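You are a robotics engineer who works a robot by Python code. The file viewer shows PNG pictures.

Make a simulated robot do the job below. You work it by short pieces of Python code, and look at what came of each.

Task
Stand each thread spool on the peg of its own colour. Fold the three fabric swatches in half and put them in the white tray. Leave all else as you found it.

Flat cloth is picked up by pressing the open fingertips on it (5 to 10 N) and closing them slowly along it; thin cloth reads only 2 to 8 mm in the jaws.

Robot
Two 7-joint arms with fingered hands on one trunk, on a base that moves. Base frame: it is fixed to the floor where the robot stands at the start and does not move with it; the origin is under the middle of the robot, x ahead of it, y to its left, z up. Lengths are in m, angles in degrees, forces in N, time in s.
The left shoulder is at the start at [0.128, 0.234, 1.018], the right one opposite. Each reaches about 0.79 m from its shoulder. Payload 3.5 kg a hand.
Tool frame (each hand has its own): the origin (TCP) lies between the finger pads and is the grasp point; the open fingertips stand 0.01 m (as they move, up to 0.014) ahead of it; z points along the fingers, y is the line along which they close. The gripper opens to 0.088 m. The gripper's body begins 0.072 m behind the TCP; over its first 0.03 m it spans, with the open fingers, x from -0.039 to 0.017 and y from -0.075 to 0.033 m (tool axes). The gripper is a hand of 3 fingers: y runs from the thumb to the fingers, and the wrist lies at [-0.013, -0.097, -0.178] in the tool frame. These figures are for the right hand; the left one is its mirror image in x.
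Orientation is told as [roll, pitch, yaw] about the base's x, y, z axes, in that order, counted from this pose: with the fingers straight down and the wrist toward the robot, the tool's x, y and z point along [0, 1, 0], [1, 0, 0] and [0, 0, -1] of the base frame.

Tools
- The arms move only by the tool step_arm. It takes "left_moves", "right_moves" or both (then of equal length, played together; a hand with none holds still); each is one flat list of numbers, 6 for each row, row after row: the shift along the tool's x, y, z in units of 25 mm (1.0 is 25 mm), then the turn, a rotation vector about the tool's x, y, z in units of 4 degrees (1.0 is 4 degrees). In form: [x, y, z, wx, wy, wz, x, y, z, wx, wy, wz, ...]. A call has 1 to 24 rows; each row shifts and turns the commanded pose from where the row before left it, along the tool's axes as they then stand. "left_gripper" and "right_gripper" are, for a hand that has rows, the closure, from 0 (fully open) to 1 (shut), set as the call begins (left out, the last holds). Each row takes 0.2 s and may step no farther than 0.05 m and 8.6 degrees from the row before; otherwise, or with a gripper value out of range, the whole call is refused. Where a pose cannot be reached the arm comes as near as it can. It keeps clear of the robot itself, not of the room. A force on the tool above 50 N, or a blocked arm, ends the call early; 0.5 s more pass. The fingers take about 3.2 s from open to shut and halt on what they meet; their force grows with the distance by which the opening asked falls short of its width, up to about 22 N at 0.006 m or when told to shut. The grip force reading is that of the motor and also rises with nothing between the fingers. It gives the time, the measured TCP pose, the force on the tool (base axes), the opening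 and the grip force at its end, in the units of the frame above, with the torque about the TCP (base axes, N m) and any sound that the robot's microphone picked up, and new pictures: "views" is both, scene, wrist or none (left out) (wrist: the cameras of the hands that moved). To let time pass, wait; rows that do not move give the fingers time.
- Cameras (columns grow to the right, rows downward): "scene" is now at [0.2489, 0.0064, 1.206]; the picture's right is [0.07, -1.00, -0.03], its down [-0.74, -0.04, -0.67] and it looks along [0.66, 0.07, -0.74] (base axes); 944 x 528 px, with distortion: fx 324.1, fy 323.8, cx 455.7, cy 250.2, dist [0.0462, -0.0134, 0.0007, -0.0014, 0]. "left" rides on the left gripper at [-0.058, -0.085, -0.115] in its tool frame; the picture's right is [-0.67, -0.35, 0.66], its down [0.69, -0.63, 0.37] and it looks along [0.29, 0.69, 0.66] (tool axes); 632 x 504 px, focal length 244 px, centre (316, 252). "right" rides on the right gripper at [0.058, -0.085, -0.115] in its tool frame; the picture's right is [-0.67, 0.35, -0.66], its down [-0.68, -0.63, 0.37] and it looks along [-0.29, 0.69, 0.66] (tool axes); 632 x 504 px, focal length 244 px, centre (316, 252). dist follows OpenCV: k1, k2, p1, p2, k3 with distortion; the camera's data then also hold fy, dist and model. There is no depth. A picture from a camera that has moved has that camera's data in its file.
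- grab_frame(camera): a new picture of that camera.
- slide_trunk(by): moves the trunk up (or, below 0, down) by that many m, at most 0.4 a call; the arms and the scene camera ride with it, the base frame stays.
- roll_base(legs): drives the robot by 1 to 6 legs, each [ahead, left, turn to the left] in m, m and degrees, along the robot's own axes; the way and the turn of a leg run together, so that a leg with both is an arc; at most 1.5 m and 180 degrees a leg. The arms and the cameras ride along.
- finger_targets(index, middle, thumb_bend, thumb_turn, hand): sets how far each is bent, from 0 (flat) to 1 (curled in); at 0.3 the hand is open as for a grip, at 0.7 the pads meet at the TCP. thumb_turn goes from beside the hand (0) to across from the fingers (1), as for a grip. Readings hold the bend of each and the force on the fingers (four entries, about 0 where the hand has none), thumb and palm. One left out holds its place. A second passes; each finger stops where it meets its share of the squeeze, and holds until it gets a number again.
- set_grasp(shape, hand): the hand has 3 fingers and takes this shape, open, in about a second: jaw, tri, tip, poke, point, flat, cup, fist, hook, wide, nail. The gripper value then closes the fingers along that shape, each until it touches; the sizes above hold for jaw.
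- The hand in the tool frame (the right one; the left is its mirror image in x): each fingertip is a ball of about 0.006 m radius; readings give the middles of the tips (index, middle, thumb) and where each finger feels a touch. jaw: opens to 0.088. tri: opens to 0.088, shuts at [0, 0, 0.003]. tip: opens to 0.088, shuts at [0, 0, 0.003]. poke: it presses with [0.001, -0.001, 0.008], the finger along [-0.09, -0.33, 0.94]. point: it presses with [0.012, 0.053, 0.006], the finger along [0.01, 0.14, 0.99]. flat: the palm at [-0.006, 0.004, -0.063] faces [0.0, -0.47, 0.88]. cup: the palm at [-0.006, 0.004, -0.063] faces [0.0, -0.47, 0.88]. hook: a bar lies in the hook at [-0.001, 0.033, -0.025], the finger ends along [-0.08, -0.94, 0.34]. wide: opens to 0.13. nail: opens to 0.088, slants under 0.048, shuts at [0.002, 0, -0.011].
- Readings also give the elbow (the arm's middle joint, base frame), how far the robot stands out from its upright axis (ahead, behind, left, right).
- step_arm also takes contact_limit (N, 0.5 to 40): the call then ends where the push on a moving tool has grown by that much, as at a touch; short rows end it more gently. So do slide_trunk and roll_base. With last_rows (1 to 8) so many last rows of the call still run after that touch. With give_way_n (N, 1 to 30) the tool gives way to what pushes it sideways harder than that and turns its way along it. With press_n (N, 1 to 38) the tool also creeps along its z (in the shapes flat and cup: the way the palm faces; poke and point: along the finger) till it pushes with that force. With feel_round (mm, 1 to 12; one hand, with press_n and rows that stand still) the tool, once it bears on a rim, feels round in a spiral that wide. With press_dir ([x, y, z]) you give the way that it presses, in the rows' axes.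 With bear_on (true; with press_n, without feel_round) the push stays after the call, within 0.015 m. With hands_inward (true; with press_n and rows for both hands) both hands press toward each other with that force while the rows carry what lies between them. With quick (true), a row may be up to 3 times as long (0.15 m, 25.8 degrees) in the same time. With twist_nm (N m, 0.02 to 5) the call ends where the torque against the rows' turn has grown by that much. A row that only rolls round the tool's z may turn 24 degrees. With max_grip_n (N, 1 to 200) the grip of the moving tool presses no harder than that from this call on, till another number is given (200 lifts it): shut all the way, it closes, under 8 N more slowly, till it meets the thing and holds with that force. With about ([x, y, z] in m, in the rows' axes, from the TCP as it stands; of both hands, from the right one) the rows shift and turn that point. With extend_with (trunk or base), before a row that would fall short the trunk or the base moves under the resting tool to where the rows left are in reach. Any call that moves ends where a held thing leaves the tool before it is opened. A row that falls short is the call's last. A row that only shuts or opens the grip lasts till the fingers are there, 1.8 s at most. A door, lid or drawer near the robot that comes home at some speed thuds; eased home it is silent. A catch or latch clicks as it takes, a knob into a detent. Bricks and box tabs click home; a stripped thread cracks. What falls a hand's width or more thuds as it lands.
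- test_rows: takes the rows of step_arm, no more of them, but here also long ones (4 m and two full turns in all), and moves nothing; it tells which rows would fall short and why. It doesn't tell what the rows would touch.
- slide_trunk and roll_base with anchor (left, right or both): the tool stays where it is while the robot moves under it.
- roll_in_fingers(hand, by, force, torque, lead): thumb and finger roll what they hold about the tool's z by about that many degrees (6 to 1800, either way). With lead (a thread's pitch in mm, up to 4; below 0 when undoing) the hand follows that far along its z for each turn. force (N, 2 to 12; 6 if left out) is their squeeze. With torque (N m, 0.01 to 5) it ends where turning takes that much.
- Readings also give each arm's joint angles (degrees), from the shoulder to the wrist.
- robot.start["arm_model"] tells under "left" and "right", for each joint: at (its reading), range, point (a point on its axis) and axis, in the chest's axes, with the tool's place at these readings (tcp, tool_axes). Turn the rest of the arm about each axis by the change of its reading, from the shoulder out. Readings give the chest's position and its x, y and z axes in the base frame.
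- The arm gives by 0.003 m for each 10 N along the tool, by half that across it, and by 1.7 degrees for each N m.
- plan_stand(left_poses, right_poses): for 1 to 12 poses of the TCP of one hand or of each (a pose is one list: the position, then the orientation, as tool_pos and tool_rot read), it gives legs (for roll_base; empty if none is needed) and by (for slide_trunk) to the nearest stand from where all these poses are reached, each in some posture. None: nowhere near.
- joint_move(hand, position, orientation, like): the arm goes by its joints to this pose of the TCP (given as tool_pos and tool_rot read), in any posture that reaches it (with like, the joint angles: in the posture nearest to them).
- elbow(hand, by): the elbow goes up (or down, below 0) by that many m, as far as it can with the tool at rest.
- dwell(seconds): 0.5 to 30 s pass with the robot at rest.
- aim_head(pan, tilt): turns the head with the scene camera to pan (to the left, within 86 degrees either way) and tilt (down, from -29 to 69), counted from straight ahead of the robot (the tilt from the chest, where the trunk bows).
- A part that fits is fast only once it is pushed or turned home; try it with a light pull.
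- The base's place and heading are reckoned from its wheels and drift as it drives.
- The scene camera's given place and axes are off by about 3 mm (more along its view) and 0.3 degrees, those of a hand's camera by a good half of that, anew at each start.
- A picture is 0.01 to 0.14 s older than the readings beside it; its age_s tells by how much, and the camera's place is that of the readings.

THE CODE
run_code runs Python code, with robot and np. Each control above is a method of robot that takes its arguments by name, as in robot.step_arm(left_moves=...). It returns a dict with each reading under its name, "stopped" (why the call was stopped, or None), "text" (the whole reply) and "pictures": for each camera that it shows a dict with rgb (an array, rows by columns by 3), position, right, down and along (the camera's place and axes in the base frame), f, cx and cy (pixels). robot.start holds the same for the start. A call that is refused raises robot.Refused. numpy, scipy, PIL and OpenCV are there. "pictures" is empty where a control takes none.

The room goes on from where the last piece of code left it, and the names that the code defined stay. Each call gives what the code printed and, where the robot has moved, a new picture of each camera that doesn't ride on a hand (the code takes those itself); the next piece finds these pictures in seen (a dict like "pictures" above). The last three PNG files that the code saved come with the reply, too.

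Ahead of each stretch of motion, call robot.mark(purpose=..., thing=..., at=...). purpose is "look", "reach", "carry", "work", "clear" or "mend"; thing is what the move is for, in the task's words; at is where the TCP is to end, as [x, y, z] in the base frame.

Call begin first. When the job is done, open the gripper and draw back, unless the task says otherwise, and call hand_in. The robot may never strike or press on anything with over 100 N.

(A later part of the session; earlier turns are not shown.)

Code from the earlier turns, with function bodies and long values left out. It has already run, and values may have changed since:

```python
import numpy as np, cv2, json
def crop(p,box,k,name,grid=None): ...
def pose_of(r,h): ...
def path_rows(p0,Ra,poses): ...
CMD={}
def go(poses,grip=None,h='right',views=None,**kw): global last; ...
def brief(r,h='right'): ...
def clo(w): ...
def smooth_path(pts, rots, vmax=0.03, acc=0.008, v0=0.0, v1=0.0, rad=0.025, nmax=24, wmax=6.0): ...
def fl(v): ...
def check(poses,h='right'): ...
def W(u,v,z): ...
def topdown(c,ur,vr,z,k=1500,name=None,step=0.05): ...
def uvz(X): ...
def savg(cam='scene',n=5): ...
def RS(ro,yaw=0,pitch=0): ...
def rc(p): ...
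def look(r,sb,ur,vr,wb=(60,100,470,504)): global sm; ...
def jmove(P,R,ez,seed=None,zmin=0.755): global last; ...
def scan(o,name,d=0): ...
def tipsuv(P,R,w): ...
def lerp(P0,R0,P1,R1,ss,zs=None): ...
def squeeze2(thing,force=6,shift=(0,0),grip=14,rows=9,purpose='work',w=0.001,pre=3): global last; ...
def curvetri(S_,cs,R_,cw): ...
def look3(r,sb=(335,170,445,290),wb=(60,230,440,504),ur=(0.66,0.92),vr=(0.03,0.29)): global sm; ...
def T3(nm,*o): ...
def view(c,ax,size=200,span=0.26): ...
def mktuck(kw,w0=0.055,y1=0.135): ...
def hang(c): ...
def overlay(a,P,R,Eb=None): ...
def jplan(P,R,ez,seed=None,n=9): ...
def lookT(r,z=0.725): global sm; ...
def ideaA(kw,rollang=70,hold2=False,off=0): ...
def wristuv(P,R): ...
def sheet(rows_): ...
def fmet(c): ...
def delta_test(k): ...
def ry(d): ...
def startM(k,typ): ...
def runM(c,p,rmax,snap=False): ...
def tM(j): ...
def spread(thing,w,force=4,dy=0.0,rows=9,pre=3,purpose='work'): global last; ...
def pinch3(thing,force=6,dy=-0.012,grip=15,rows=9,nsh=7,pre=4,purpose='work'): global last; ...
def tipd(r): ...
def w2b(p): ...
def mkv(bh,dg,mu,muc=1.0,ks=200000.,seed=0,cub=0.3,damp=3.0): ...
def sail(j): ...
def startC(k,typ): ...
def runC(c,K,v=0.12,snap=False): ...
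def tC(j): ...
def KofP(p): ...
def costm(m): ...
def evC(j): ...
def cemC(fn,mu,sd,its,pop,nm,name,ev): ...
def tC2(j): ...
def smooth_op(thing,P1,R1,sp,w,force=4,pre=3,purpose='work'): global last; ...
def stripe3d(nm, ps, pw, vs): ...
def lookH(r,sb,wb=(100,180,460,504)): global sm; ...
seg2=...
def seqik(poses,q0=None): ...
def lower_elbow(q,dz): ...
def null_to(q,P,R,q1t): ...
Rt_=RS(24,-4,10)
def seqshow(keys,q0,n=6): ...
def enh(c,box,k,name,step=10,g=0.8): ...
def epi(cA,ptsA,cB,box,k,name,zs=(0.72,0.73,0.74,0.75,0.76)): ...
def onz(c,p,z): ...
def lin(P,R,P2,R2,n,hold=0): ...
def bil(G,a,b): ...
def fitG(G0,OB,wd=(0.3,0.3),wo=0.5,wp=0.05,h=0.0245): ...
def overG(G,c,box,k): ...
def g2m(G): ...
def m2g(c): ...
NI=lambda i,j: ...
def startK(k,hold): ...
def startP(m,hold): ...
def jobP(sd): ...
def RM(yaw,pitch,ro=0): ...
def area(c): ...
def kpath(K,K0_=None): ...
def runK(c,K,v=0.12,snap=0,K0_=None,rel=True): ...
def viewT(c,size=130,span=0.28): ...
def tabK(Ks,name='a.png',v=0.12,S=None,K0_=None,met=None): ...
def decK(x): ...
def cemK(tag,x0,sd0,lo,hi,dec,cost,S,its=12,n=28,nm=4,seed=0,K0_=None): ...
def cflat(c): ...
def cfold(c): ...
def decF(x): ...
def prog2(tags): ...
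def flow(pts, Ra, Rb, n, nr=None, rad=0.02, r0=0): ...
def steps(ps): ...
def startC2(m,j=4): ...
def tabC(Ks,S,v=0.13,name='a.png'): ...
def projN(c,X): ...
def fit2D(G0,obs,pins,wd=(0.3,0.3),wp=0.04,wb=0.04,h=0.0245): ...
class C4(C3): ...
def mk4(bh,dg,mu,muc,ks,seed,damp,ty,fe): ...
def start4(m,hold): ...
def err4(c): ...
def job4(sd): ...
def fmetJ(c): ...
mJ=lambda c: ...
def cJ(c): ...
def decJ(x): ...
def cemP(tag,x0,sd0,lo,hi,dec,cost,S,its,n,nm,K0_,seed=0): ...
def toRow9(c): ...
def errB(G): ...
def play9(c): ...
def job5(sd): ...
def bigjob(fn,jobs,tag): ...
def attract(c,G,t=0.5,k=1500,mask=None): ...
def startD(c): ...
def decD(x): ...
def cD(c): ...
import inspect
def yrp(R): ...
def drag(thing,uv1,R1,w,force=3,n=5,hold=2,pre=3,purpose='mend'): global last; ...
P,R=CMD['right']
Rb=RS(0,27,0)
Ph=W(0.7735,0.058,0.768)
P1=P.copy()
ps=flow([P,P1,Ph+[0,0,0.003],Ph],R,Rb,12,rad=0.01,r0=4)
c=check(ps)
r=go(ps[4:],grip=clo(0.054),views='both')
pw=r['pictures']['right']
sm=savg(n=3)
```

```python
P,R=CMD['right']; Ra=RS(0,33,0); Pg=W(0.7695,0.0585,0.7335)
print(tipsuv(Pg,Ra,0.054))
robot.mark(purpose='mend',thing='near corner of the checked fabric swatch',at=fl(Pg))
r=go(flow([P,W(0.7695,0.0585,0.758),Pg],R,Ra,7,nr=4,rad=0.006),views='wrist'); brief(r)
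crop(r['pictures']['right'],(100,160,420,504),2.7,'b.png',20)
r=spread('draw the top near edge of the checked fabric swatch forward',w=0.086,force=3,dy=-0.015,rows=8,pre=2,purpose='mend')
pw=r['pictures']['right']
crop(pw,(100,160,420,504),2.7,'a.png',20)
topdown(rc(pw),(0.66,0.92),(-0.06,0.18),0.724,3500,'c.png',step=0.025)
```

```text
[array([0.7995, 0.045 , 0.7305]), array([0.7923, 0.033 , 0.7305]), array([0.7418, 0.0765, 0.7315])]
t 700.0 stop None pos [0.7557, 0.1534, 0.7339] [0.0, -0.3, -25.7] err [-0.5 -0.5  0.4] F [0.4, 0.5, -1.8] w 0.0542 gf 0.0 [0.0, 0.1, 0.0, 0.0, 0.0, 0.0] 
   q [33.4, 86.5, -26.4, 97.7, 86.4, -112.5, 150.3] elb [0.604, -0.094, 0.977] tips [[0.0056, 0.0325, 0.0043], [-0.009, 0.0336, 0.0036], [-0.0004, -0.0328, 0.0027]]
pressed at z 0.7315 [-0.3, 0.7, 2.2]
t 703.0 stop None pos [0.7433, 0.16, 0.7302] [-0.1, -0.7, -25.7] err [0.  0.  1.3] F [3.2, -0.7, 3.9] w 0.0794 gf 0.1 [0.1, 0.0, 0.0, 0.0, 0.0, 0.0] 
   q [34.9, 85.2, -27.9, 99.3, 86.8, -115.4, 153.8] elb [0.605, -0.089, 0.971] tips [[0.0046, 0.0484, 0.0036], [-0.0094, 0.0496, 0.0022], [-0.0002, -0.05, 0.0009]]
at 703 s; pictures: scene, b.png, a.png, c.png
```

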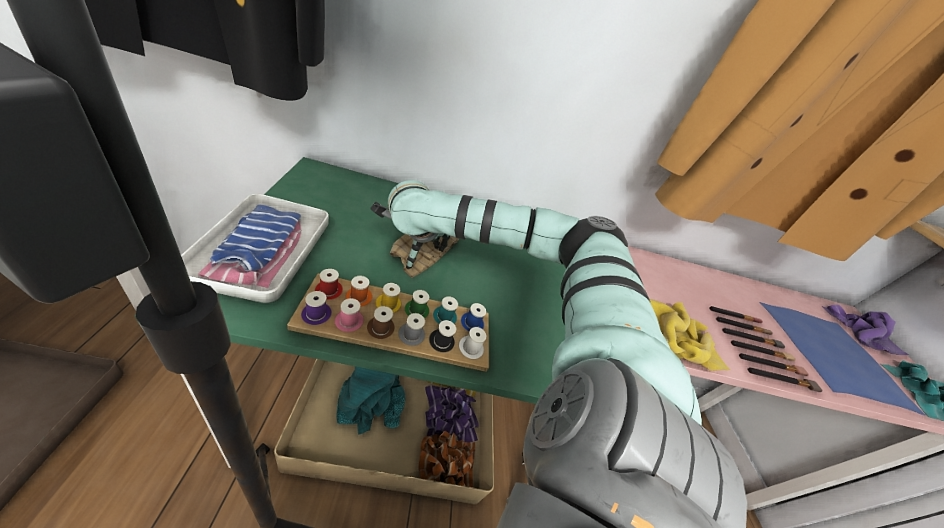

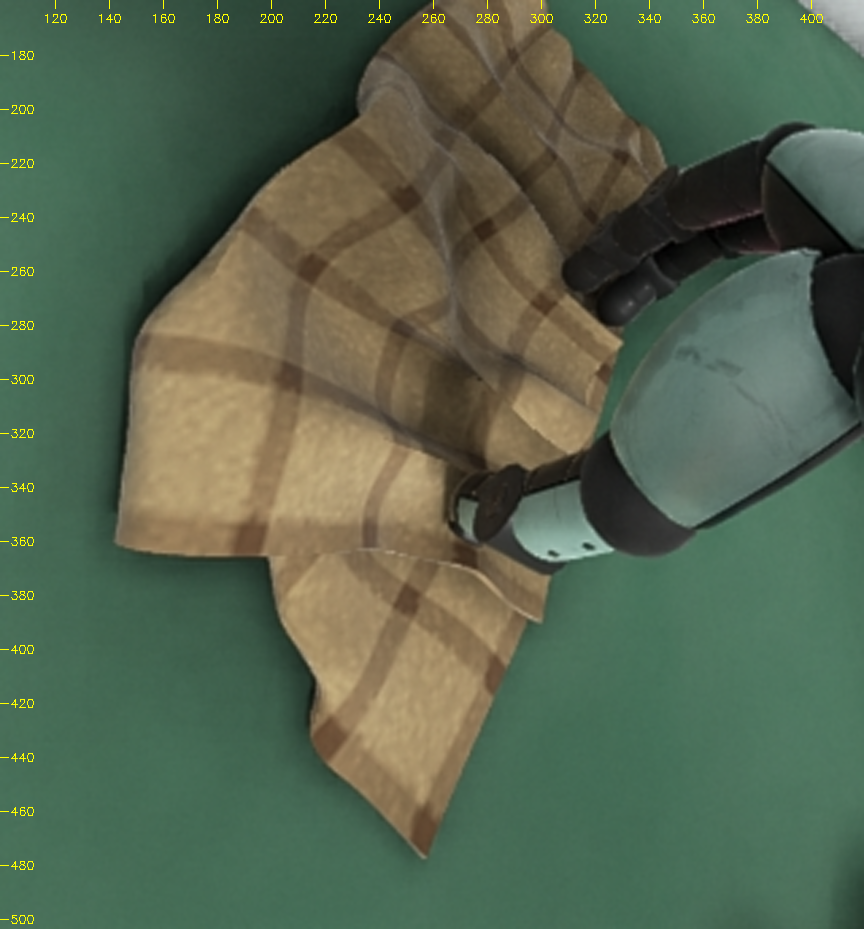

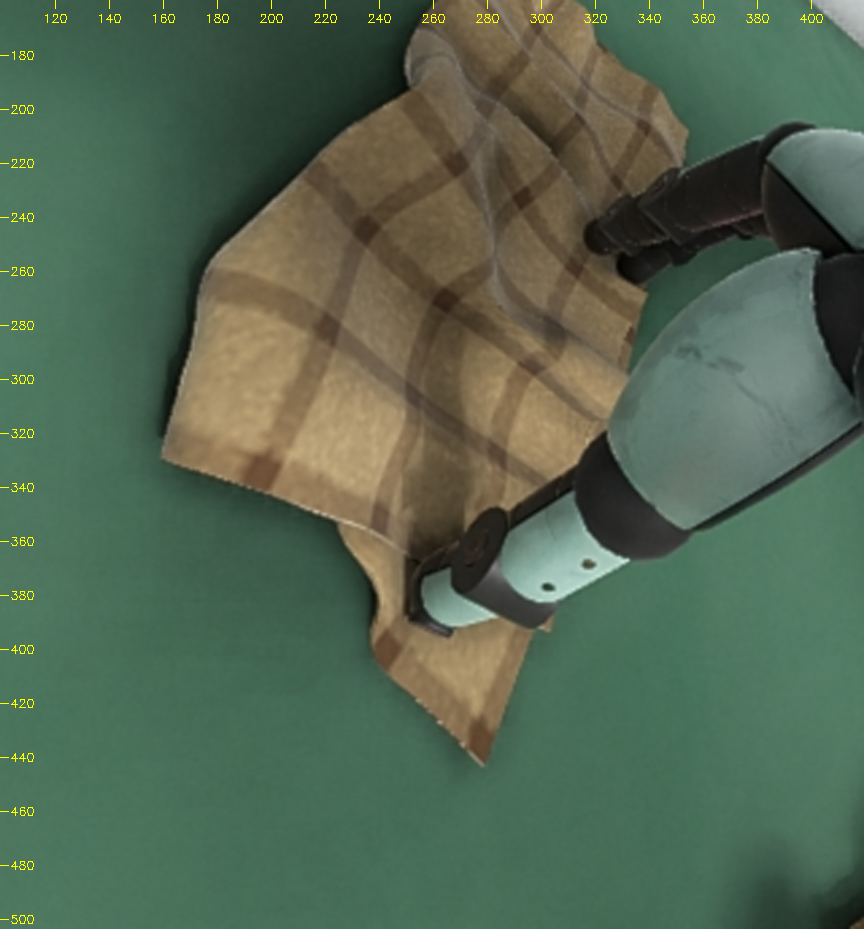

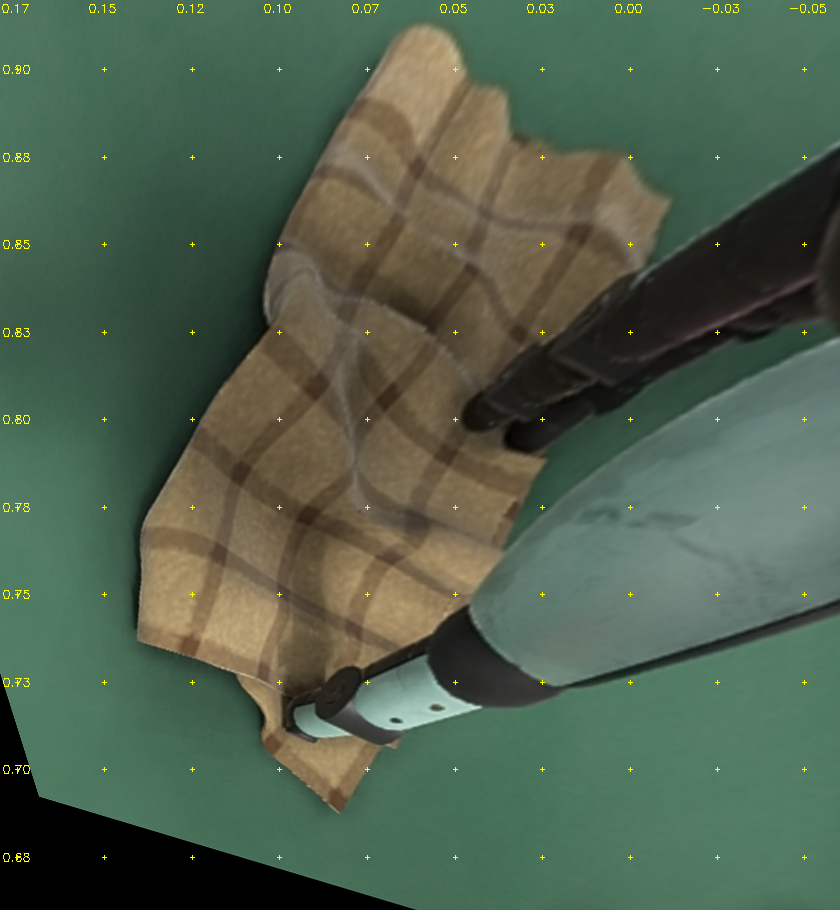

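```python
P,R=CMD['right']; Rb=RS(0,24,-1); Ph=W(0.7385,0.089,0.752)
print(tipsuv(Ph,Rb,0.038))
robot.mark(purpose='reach',thing='near end of the folded checked fabric swatch',at=fl(Ph))
P1=P.copy(); P1[2]=0.752
r=go([(P+(P1-P)*a,R) for a in (0.25,0.65,1)])
ps=flow([P1,P1+[0,0,0.006],W(0.742,0.084,0.758),Ph],R,Rb,10,rad=0.006); c=check(ps); print(c[0],c[4])
r=go(ps,grip=clo(0.038),views='both'); brief(r)
pw=r['pictures']['right']
sm=savg(n=3); enh(sm,(380,215,465,285),11,'b.png',5); enh(pw,(170,160,380,430),3.6,'a.png',10)
topdown(rc(pw),(0.66,0.92),(-0.04,0.18),0.724,3500,'c.png',step=0.025)
```

```text
[array([0.7629, 0.0836, 0.7486]), array([0.7576, 0.0706, 0.7486]), array([0.7156, 0.0992, 0.7504])]
19.117348539093882 every row is in reach
t 706.4 stop None pos [0.7212, 0.1804, 0.7507] [-0.2, 1.0, -16.8] err [-0.5  0.1 -1.3] F [0.8, 0.1, -0.5] w 0.0367 gf 0.1 [0.0, 0.1, 0.0, 0.0, 0.0, 0.1] 
   q [35.5, 87.0, -26.0, 104.6, 87.9, -114.0, 148.0] elb [0.605, -0.09, 0.982] tips [[0.005, 0.0256, 0.0042], [-0.0097, 0.0253, 0.0035], [-0.0003, -0.0267, 0.003]]
at 706 s; pictures: scene, b.png, a.png, c.png
```

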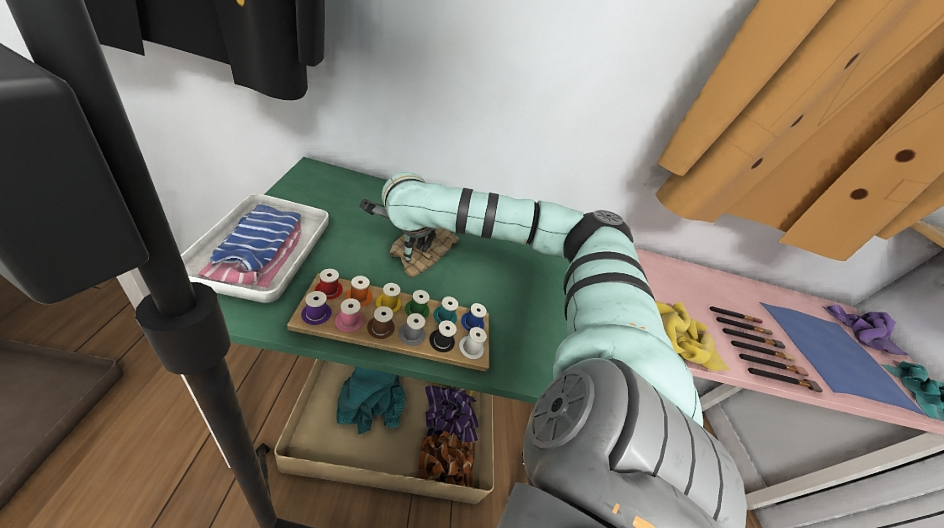

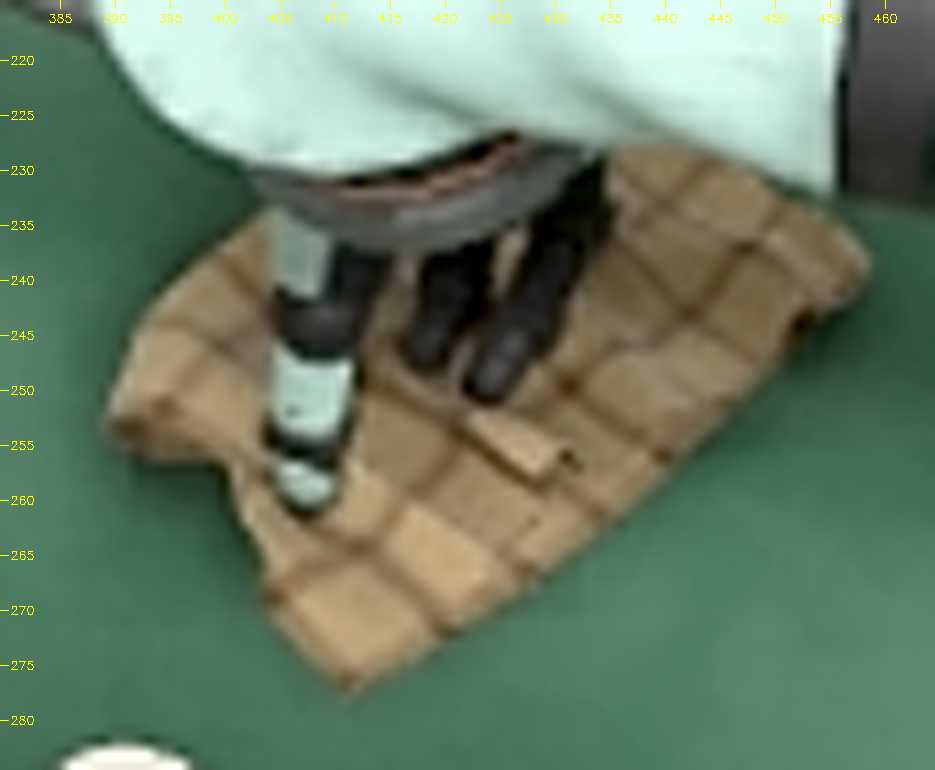

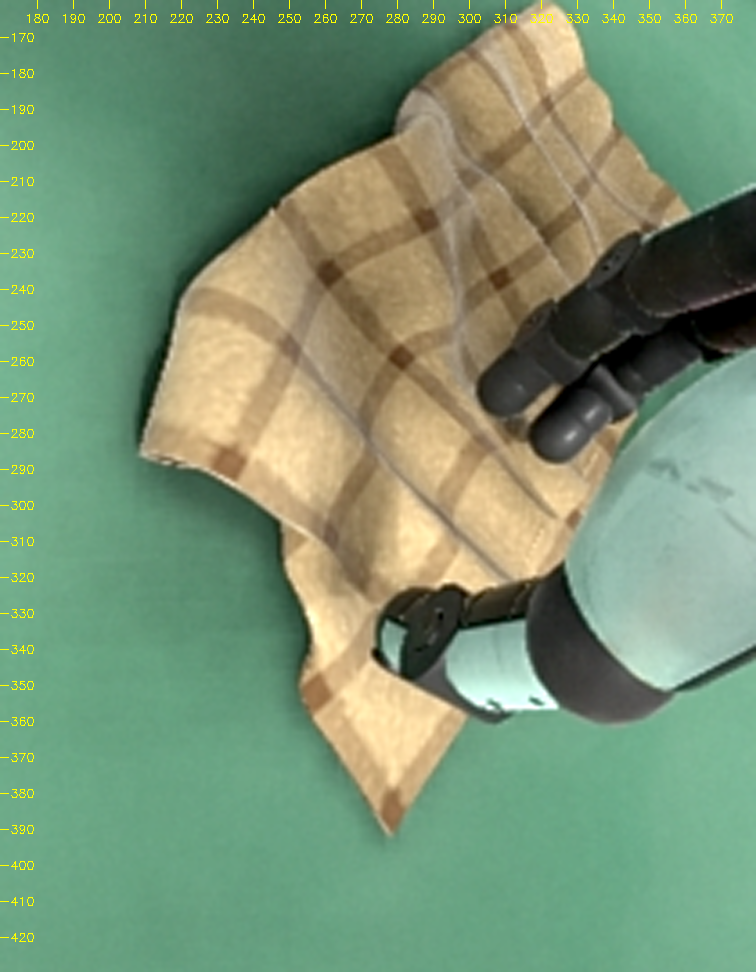

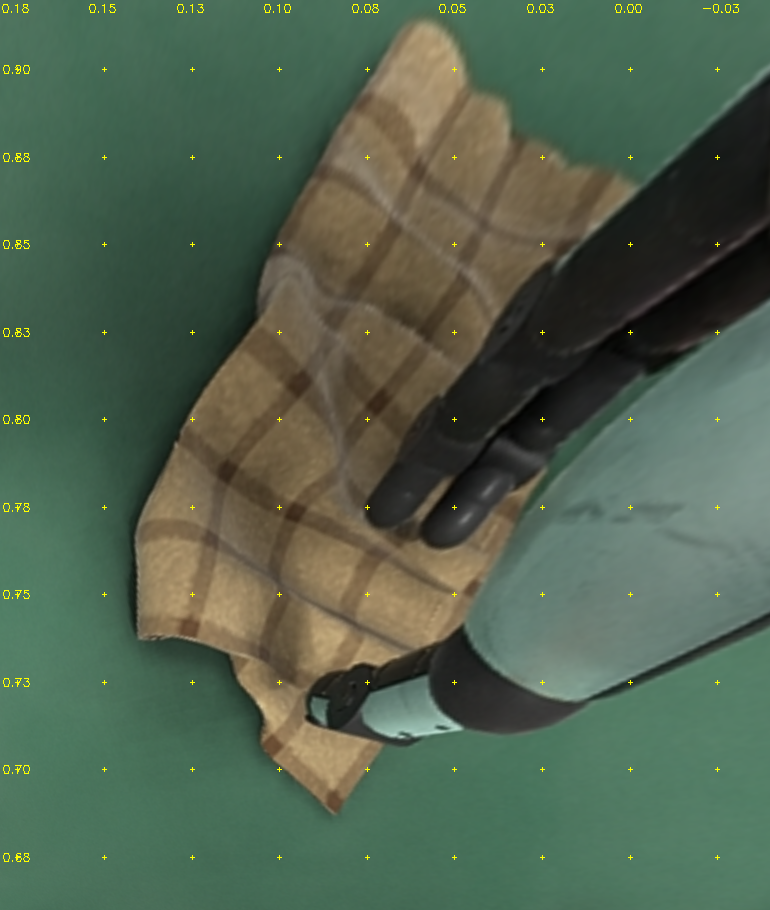

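```python
P,R=CMD['right']; Ra=RS(0,24,2); Pg=W(0.7395,0.088,0.7335)
print(tipsuv(Pg,Ra,0.04))
robot.mark(purpose='reach',thing='near end of the folded checked fabric swatch',at=fl(Pg))
r=go(flow([P,Pg],R,Ra,5,nr=4),views='wrist'); brief(r)
enh(r['pictures']['right'],(170,160,400,430),3.6,'c.png',10)
r=pinch3('both layers of the checked fabric swatch',force=6,dy=0.011,grip=20,nsh=6,pre=3)
pw=r['pictures']['right']
sm=savg(n=3); enh(sm,(380,215,465,285),11,'b.png',5); enh(pw,(170,160,400,430),3.6,'a.png',10)
```

```text
[array([0.7649, 0.0822, 0.7314]), array([0.7597, 0.0692, 0.7314]), array([0.7158, 0.0985, 0.7306])]
t 707.9 stop None pos [0.722, 0.1791, 0.7328] [0.2, -2.1, -16.7] err [-0.8 -0.3 -0.7] F [0.9, -0.2, 0.2] w 0.037 gf 0.0 [0.0, 0.0, 0.0, 0.0, 0.0, 0.0] 
   q [35.0, 84.8, -28.2, 105.0, 82.5, -114.2, 150.4] elb [0.604, -0.088, 0.969] tips [[0.005, 0.0256, 0.0042], [-0.0097, 0.0253, 0.0035], [-0.0009, -0.0268, 0.0018]]
pressed at z 0.7314 [-0.4, 0.1, 6.8]
t 711.1 stop None pos [0.7317, 0.1772, 0.7313] [0.3, -1.9, -16.7] err [0.  0.  2.6] F [-1.4, 0.8, 3.7] w 0.0094 gf 20.0 [0.1, 0.0, 0.0, 0.0, 0.1, 0.1] 
   q [34.5, 84.7, -27.7, 102.9, 81.2, -111.8, 147.5] elb [0.604, -0.089, 0.969] tips [[0.0047, -0.0052, 0.0003], [-0.0088, 0.0006, 0.0016], [0.0, -0.0244, 0.002]]
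tip dists [19.8 26.5]
at 712 s; pictures: scene, c.png, b.png, a.png
```

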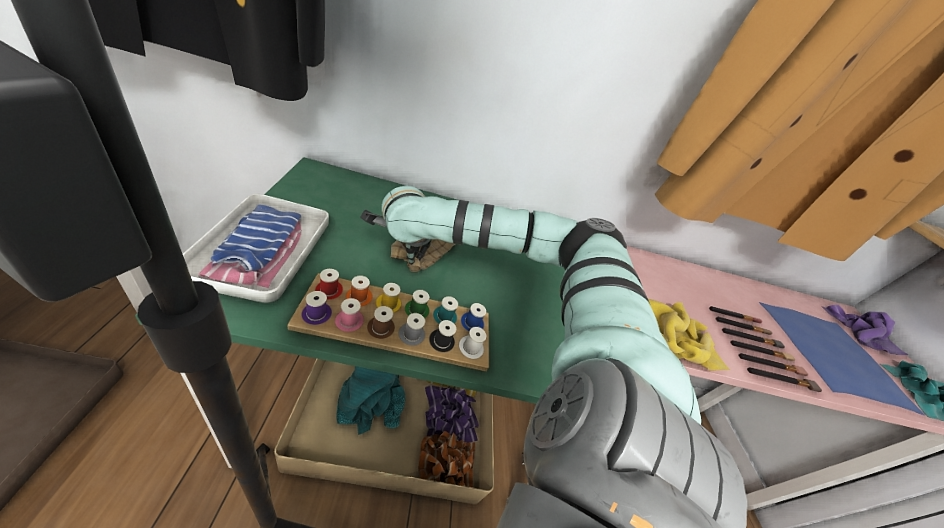

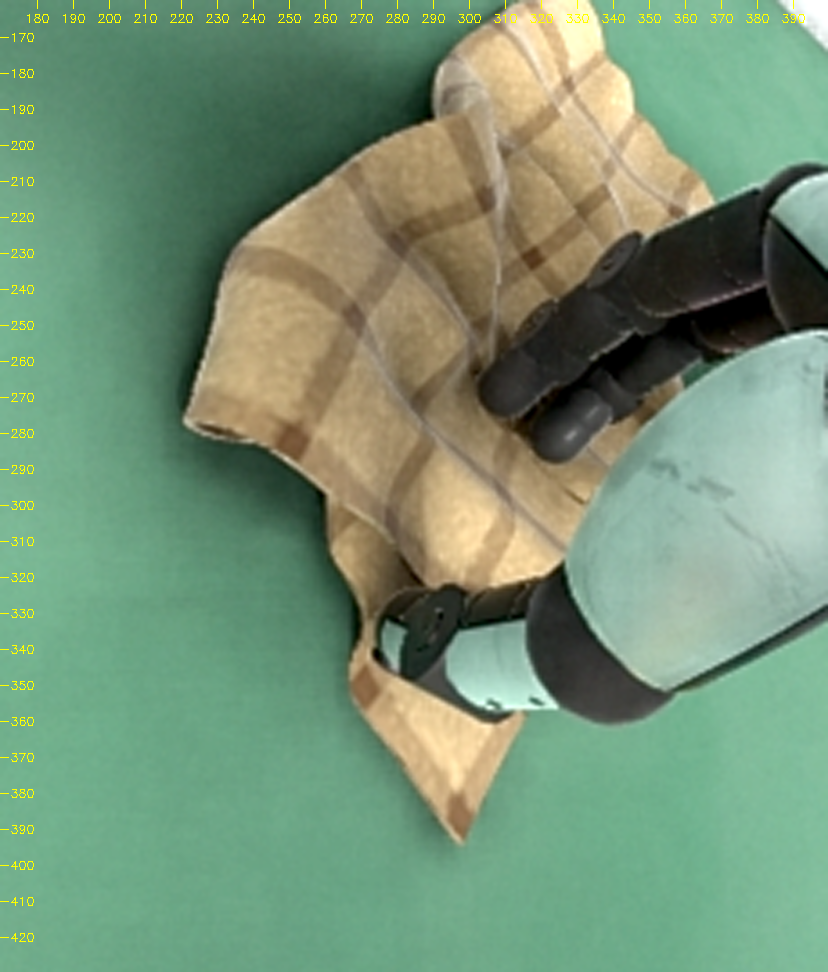

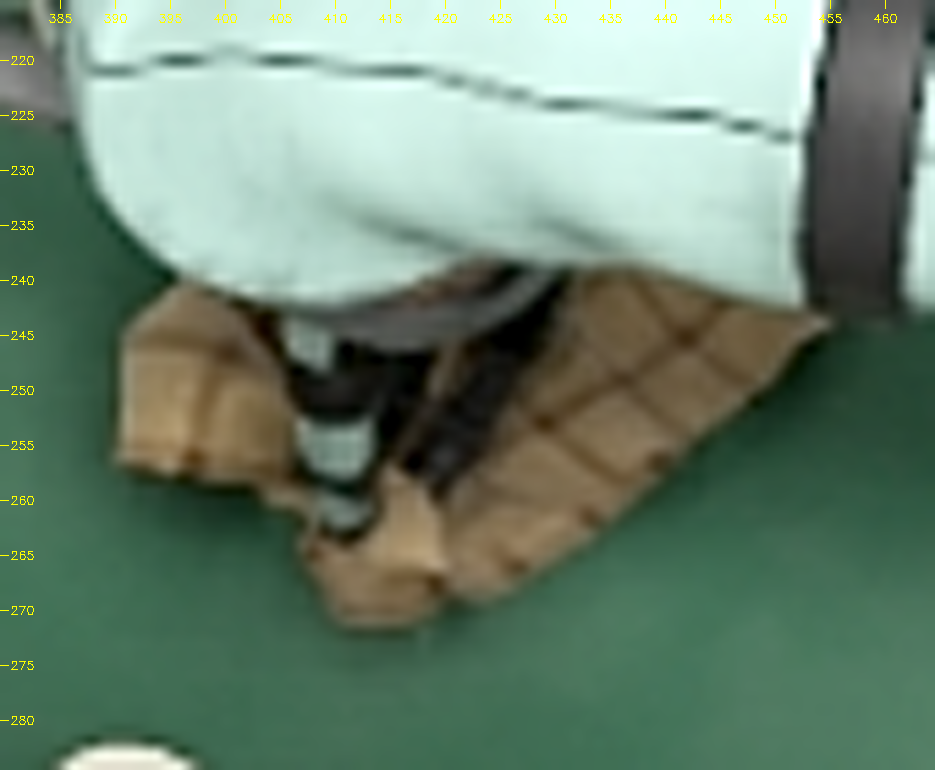

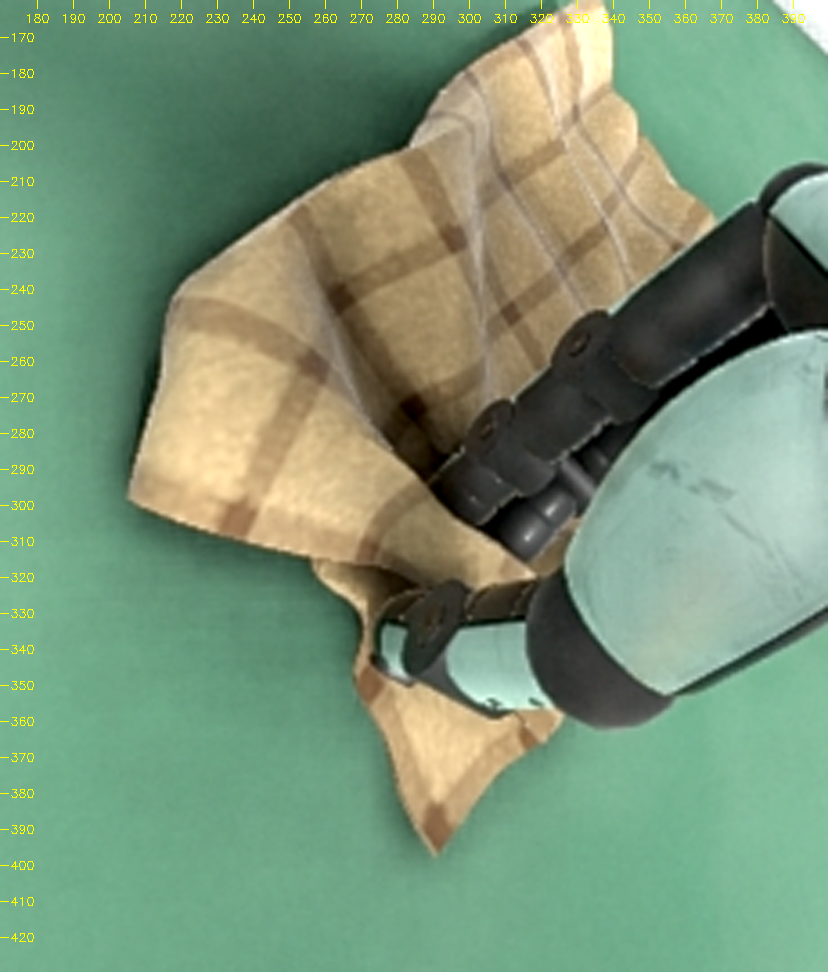

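```python
P,R=CMD['right']
robot.mark(purpose='work',thing='pinch both layers of the checked fabric swatch',at=fl(P+R[:,1]*0.008))
mv=[]
for i in range(7): mv+=[0,0.008/0.025/5 if i<5 else 0,0,0,0,0]
r=robot.step_arm(right_moves=mv,press_n=2,right_gripper=1.0,max_grip_n=24,views='both'); last=r
CMD['right']=(pose_of(r,'right')[0]-[0,0,0.001],R); brief(r); tipd(r)
pw=r['pictures']['right']
sm=savg(n=3); enh(sm,(380,215,465,285),11,'b.png',5); enh(pw,(170,160,400,430),3.6,'a.png',10)
```

```text
t 713.4 stop None pos [0.7392, 0.1748, 0.7308] [0.3, -1.9, -16.7] err [0. 0. 1.] F [-3.4, -0.8, 2.7] w 0.0 gf 22.2 [0.1, 0.1, 0.1, 0.1, 0.1, 0.0] 
   q [33.9, 85.1, -27.3, 101.7, 80.5, -110.1, 145.7] elb [0.604, -0.091, 0.97] tips [[0.004, -0.0051, 0.0009], [-0.009, -0.0052, 0.0011], [0.0002, -0.0158, 0.0018]]
tip dists [11.4 14.1]
at 713 s; pictures: scene, b.png, a.png
```

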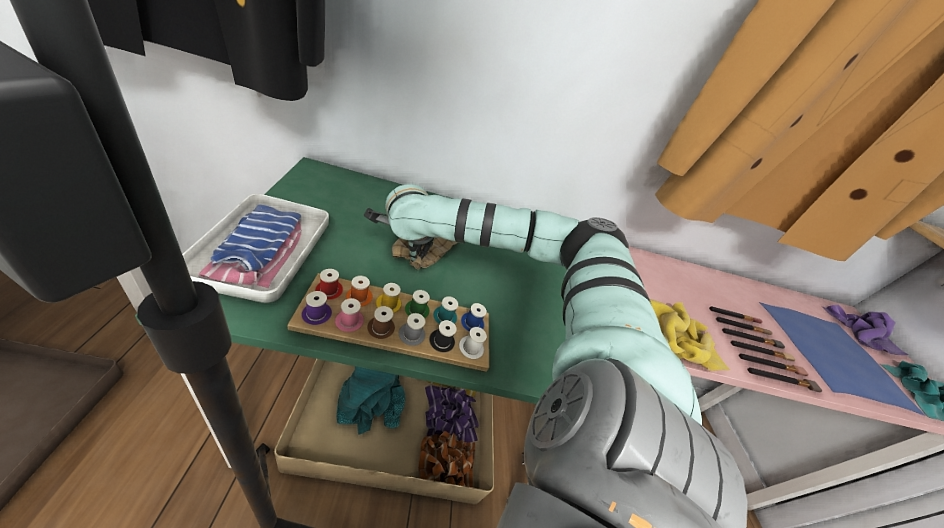

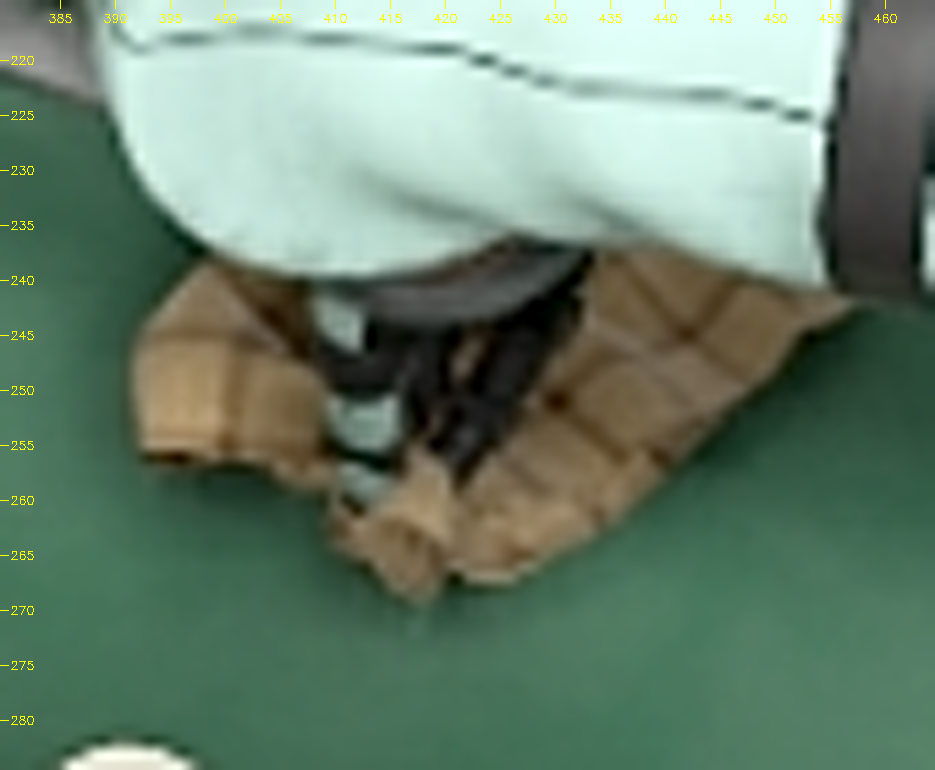

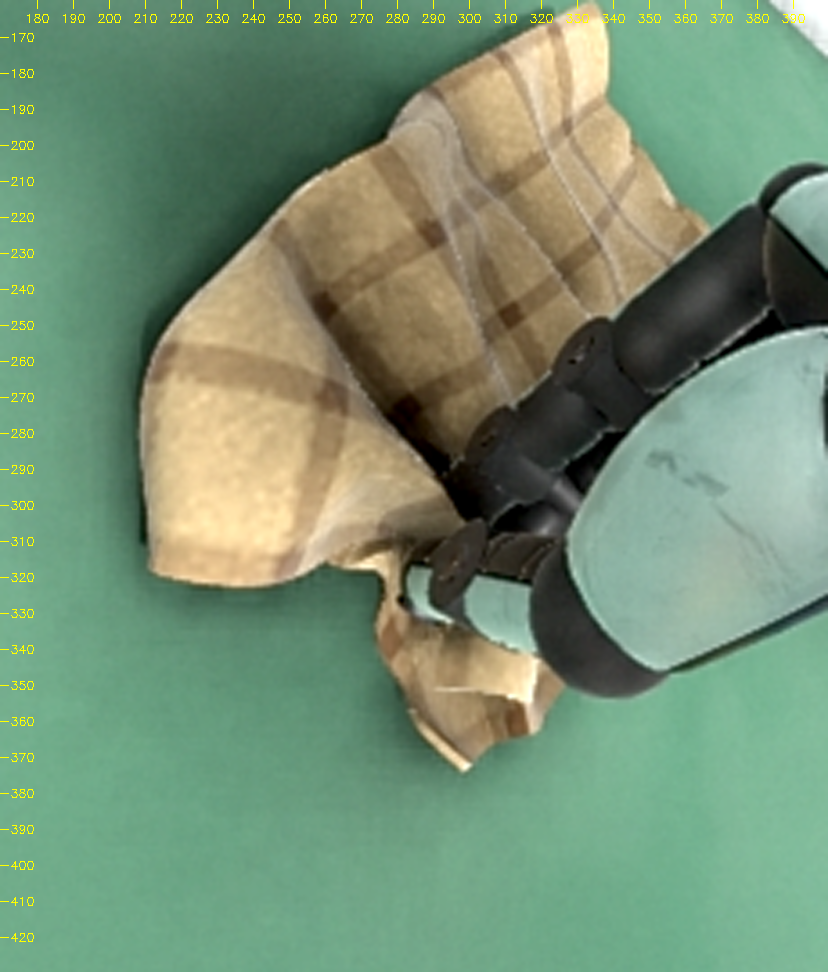

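```python
P,R=CMD['right']; print(uvz(P))
P2=P+R[:,1]*0.010; P2[2]=0.772
robot.mark(purpose='carry',thing='folded checked fabric swatch',at=fl(P2))
r=go([(P+(P2-P)*a,R) for a in (0.06,0.18,0.35,0.54,0.73,0.9,1)],views='both'); brief(r); tipd(r)
pw=r['pictures']['right']
sm=savg(n=3); enh(sm,(380,205,470,285),11,'b.png',5); enh(pw,(170,160,400,430),3.6,'a.png',10)
```

```text
[0.7552 0.0814 0.7298]
t 715.1 stop None pos [0.7497, 0.1714, 0.7707] [0.2, -2.0, -16.7] err [ 0.9 -0.5 -1.3] F [0.8, -0.2, -1.0] w 0.0 gf 22.2 [0.0, 0.1, 0.2, 0.0, 0.0, 0.0] 
   q [34.8, 90.0, -24.8, 102.2, 86.0, -111.3, 143.7] elb [0.605, -0.096, 0.997] tips [[0.004, -0.0051, 0.0009], [-0.009, -0.0052, 0.0011], [0.0007, -0.0161, 0.0021]]
tip dists [11.5 14.6]
at 715 s; pictures: scene, b.png, a.png
```

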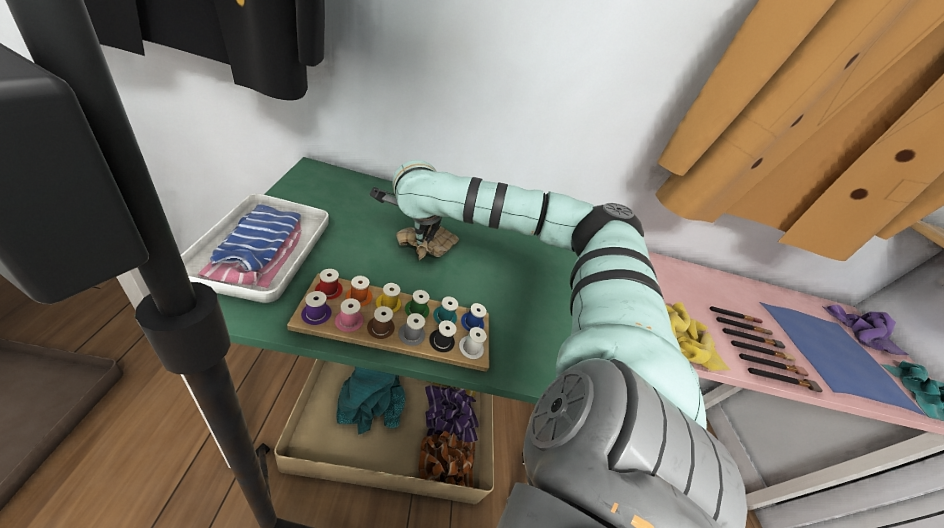

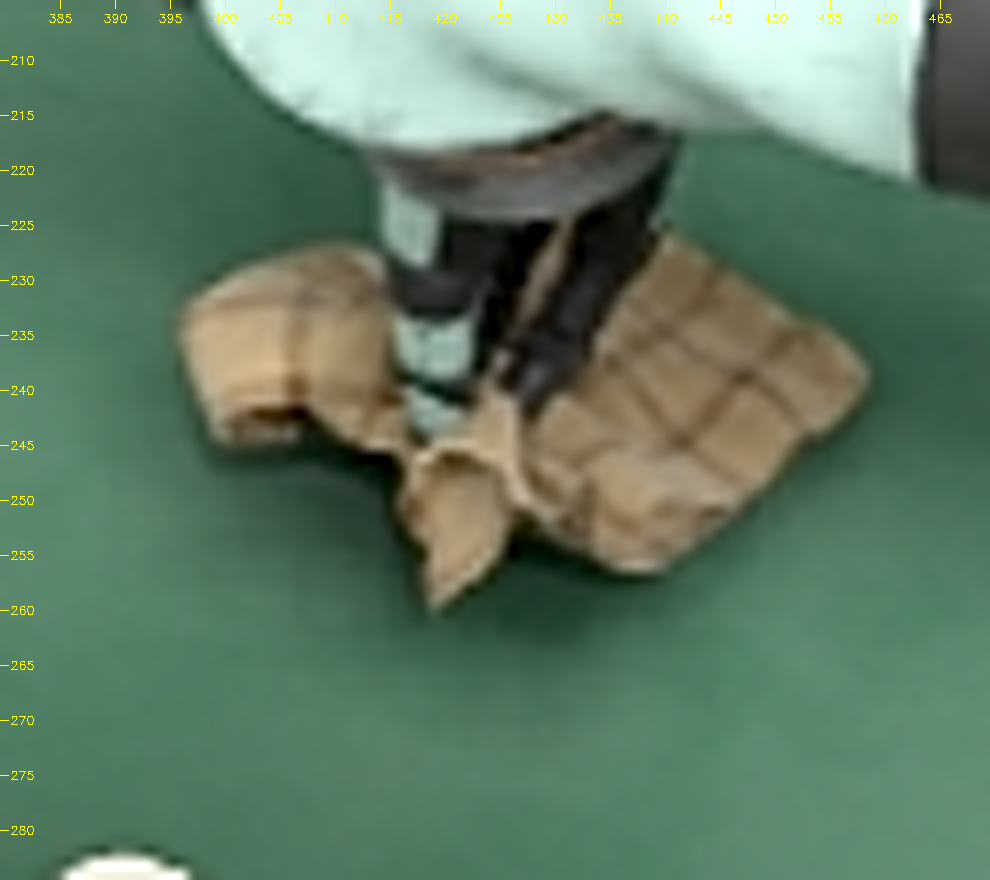

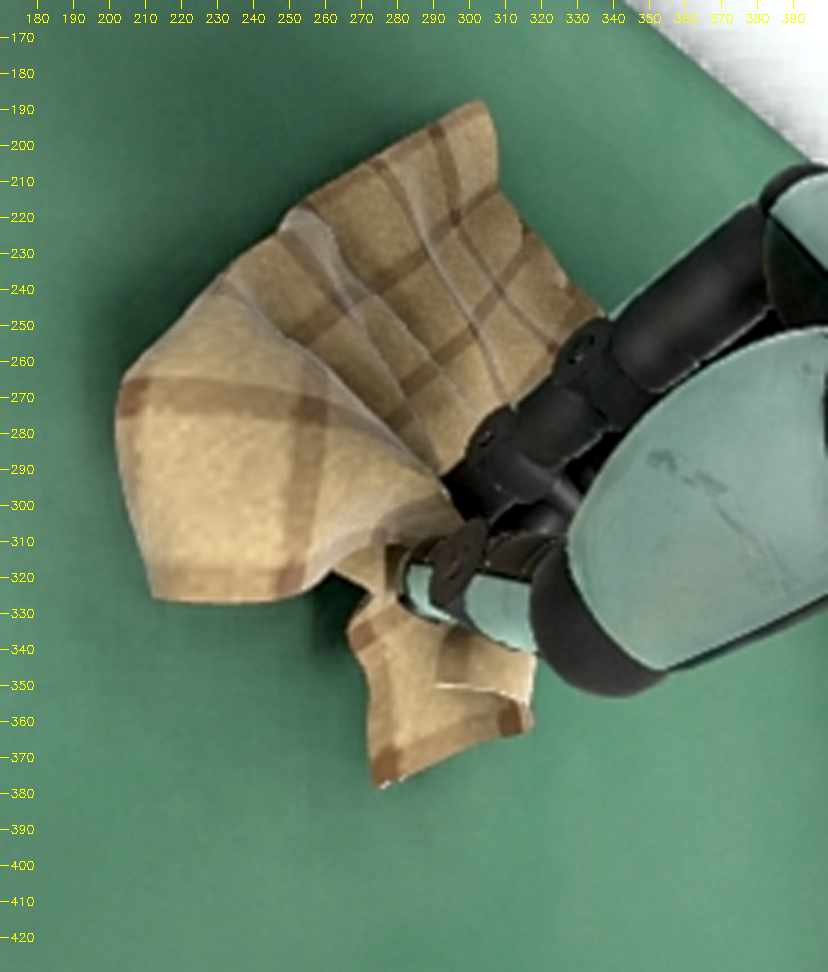

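```python
P,R=CMD['right']
Pm=W(0.836,0.085,0.930); Rm=RS(2,16,3)
Pt2=W(0.820,0.380,0.940)
sA=flow([P,W(0.795,0.068,0.83),W(0.832,0.062,0.915),Pm],R,Rm,13,rad=0.02,r0=3)
c=check(sA); print(steps(sA),c[0],c[1],c[4]); print(np.round(c[3][[3,7,-1]]),c[2][-1])
Rq=RS(8,2,5)
sB=smooth_path([Pm,W(0.838,0.20,0.940),Pt2],[(0,Rm),(0.35,Rq),(1,Rt_)],vmax=0.022,acc=0.005)
print(len(sB),steps(sB))
Q,E,mg,er=seqik(sA+sB+seg2,np.array(last['right_joint angles'])); print(mg,er); print(np.round(Q[::4])); print(np.round(np.array(E)[::4,2],3))
print(robot.test_rows(right_moves=path_rows(P,R,[sA[4],sA[8],sA[-1]]+sB[1::2]+seg2[3::4]+[seg2[-1]]))['text'][:400])
```

```text
(np.float64(0.019), np.float64(1.0)) 28.85573086357789 2.466637465229896e-07 every row is in reach
[[  36.   94.  -22.   99.   90. -111.  138.]
 [  39.   98.  -17.   93.   94. -110.  125.]
 [  51.   93.  -17.   85.   93. -116.  116.]] [ 0.6071 -0.0758  1.0353]
18 (np.float64(0.174), np.float64(8.8))
28.85573086357789 2.466637465229896e-07
[[  36.   90.  -25.  102.   87. -112.  143.]
 [  37.   95.  -21.   98.   91. -111.  135.]
 [  40.   99.  -16.   91.   94. -110.  121.]
 [  51.   93.  -17.   85.   93. -116.  116.]
 [  57.   87.  -18.   83.   87. -115.  111.]
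 [  67.   76.  -20.   77.   77. -108.  101.]
 [  75.   66.  -24.   70.   66.  -98.   98.]
 [  82.   58.  -27.   60.   57.  -86.   95.]
 [  82.   56.  -28.   58.   55.  -83.   95.]
 [  76.   55.  -28.   66.   56.  -89.  103.]
 [  71.   53.  -29.   77.   59. -100.  115.]
 [  69.   48.  -32.   82.   61. -112.  124.]
 [  68.   44.  -34.   83.   62. -117.  129.]]
[1.    1.026 1.049 1.035 1.018 0.996 0.984 0.984 0.978 0.951 0.924 0.901 0.884]
every row is in reach
right fingertips at the last pose, as now bent (base frame): [[0.572, 0.463, 0.758], [0.575, 0.45, 0.756], [0.562, 0.458, 0.757]]
at 715 s; pictures: scene
```

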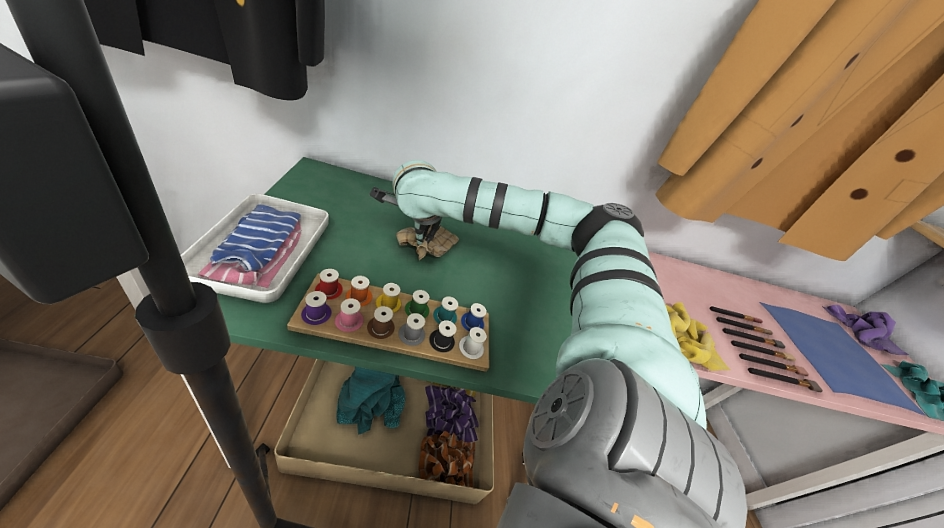

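```python
robot.mark(purpose='carry',thing='folded checked fabric swatch',at=fl(Pt2))
r=go(sA,views='both'); brief(r); tipd(r)
crop(r['pictures']['right'],(100,140,440,504),2.6,'c.png',20)
tp=np.array(r['right_fingertips']); held=np.linalg.norm(tp[0]-tp[2])>0.0095
c=check(sB); print(steps(sB),c[0],c[1],c[4],held)
if held and not r['stopped'] and c[0]>10 and 'every' in c[4]:
    r=go(sB,views='both'); brief(r); tipd(r)
    sm=savg(n=3); crop(sm,(170,100,400,310),4.5,'b.png',10); crop(r['pictures']['right'],(100,140,440,504),2.6,'a.png',20)
```

```text
t 718.1 stop None pos [0.8197, 0.1878, 0.9295] [2.2, -3.1, -8.7] err [ 0.8 -0.7 -0.5] F [0.4, -0.3, -1.4] w 0.0 gf 22.3 [0.0, 0.1, 0.0, 0.0, 0.0, 0.0] 
   q [50.4, 94.3, -17.4, 85.9, 92.6, -114.6, 115.8] elb [0.606, -0.0799, 1.0389] tips [[0.004, -0.0051, 0.0009], [-0.009, -0.0052, 0.0011], [0.0007, -0.0161, 0.0021]]
tip dists [11.5 14.6]
(np.float64(0.022), np.float64(3.3)) 48.07816861501942 9.140039534532598e-08 every row is in reach True
t 723.2 stop None pos [0.7672, 0.4796, 0.9392] [24.1, -10.4, 10.9] err [ 0.9  0.4 -0.8] F [0.5, 0.6, -1.0] w 0.0 gf 21.8 [0.1, 0.0, 0.0, 0.0, 0.0, 0.0] 
   q [82.4, 56.9, -27.2, 59.3, 54.8, -84.5, 94.8] elb [0.57, 0.114, 0.983] tips [[0.0037, -0.004, 0.0011], [-0.009, -0.0052, 0.0011], [0.0003, -0.015, 0.002]]
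tip dists [11.5 13.5]
at 723 s; pictures: scene, c.png, b.png, a.png
```

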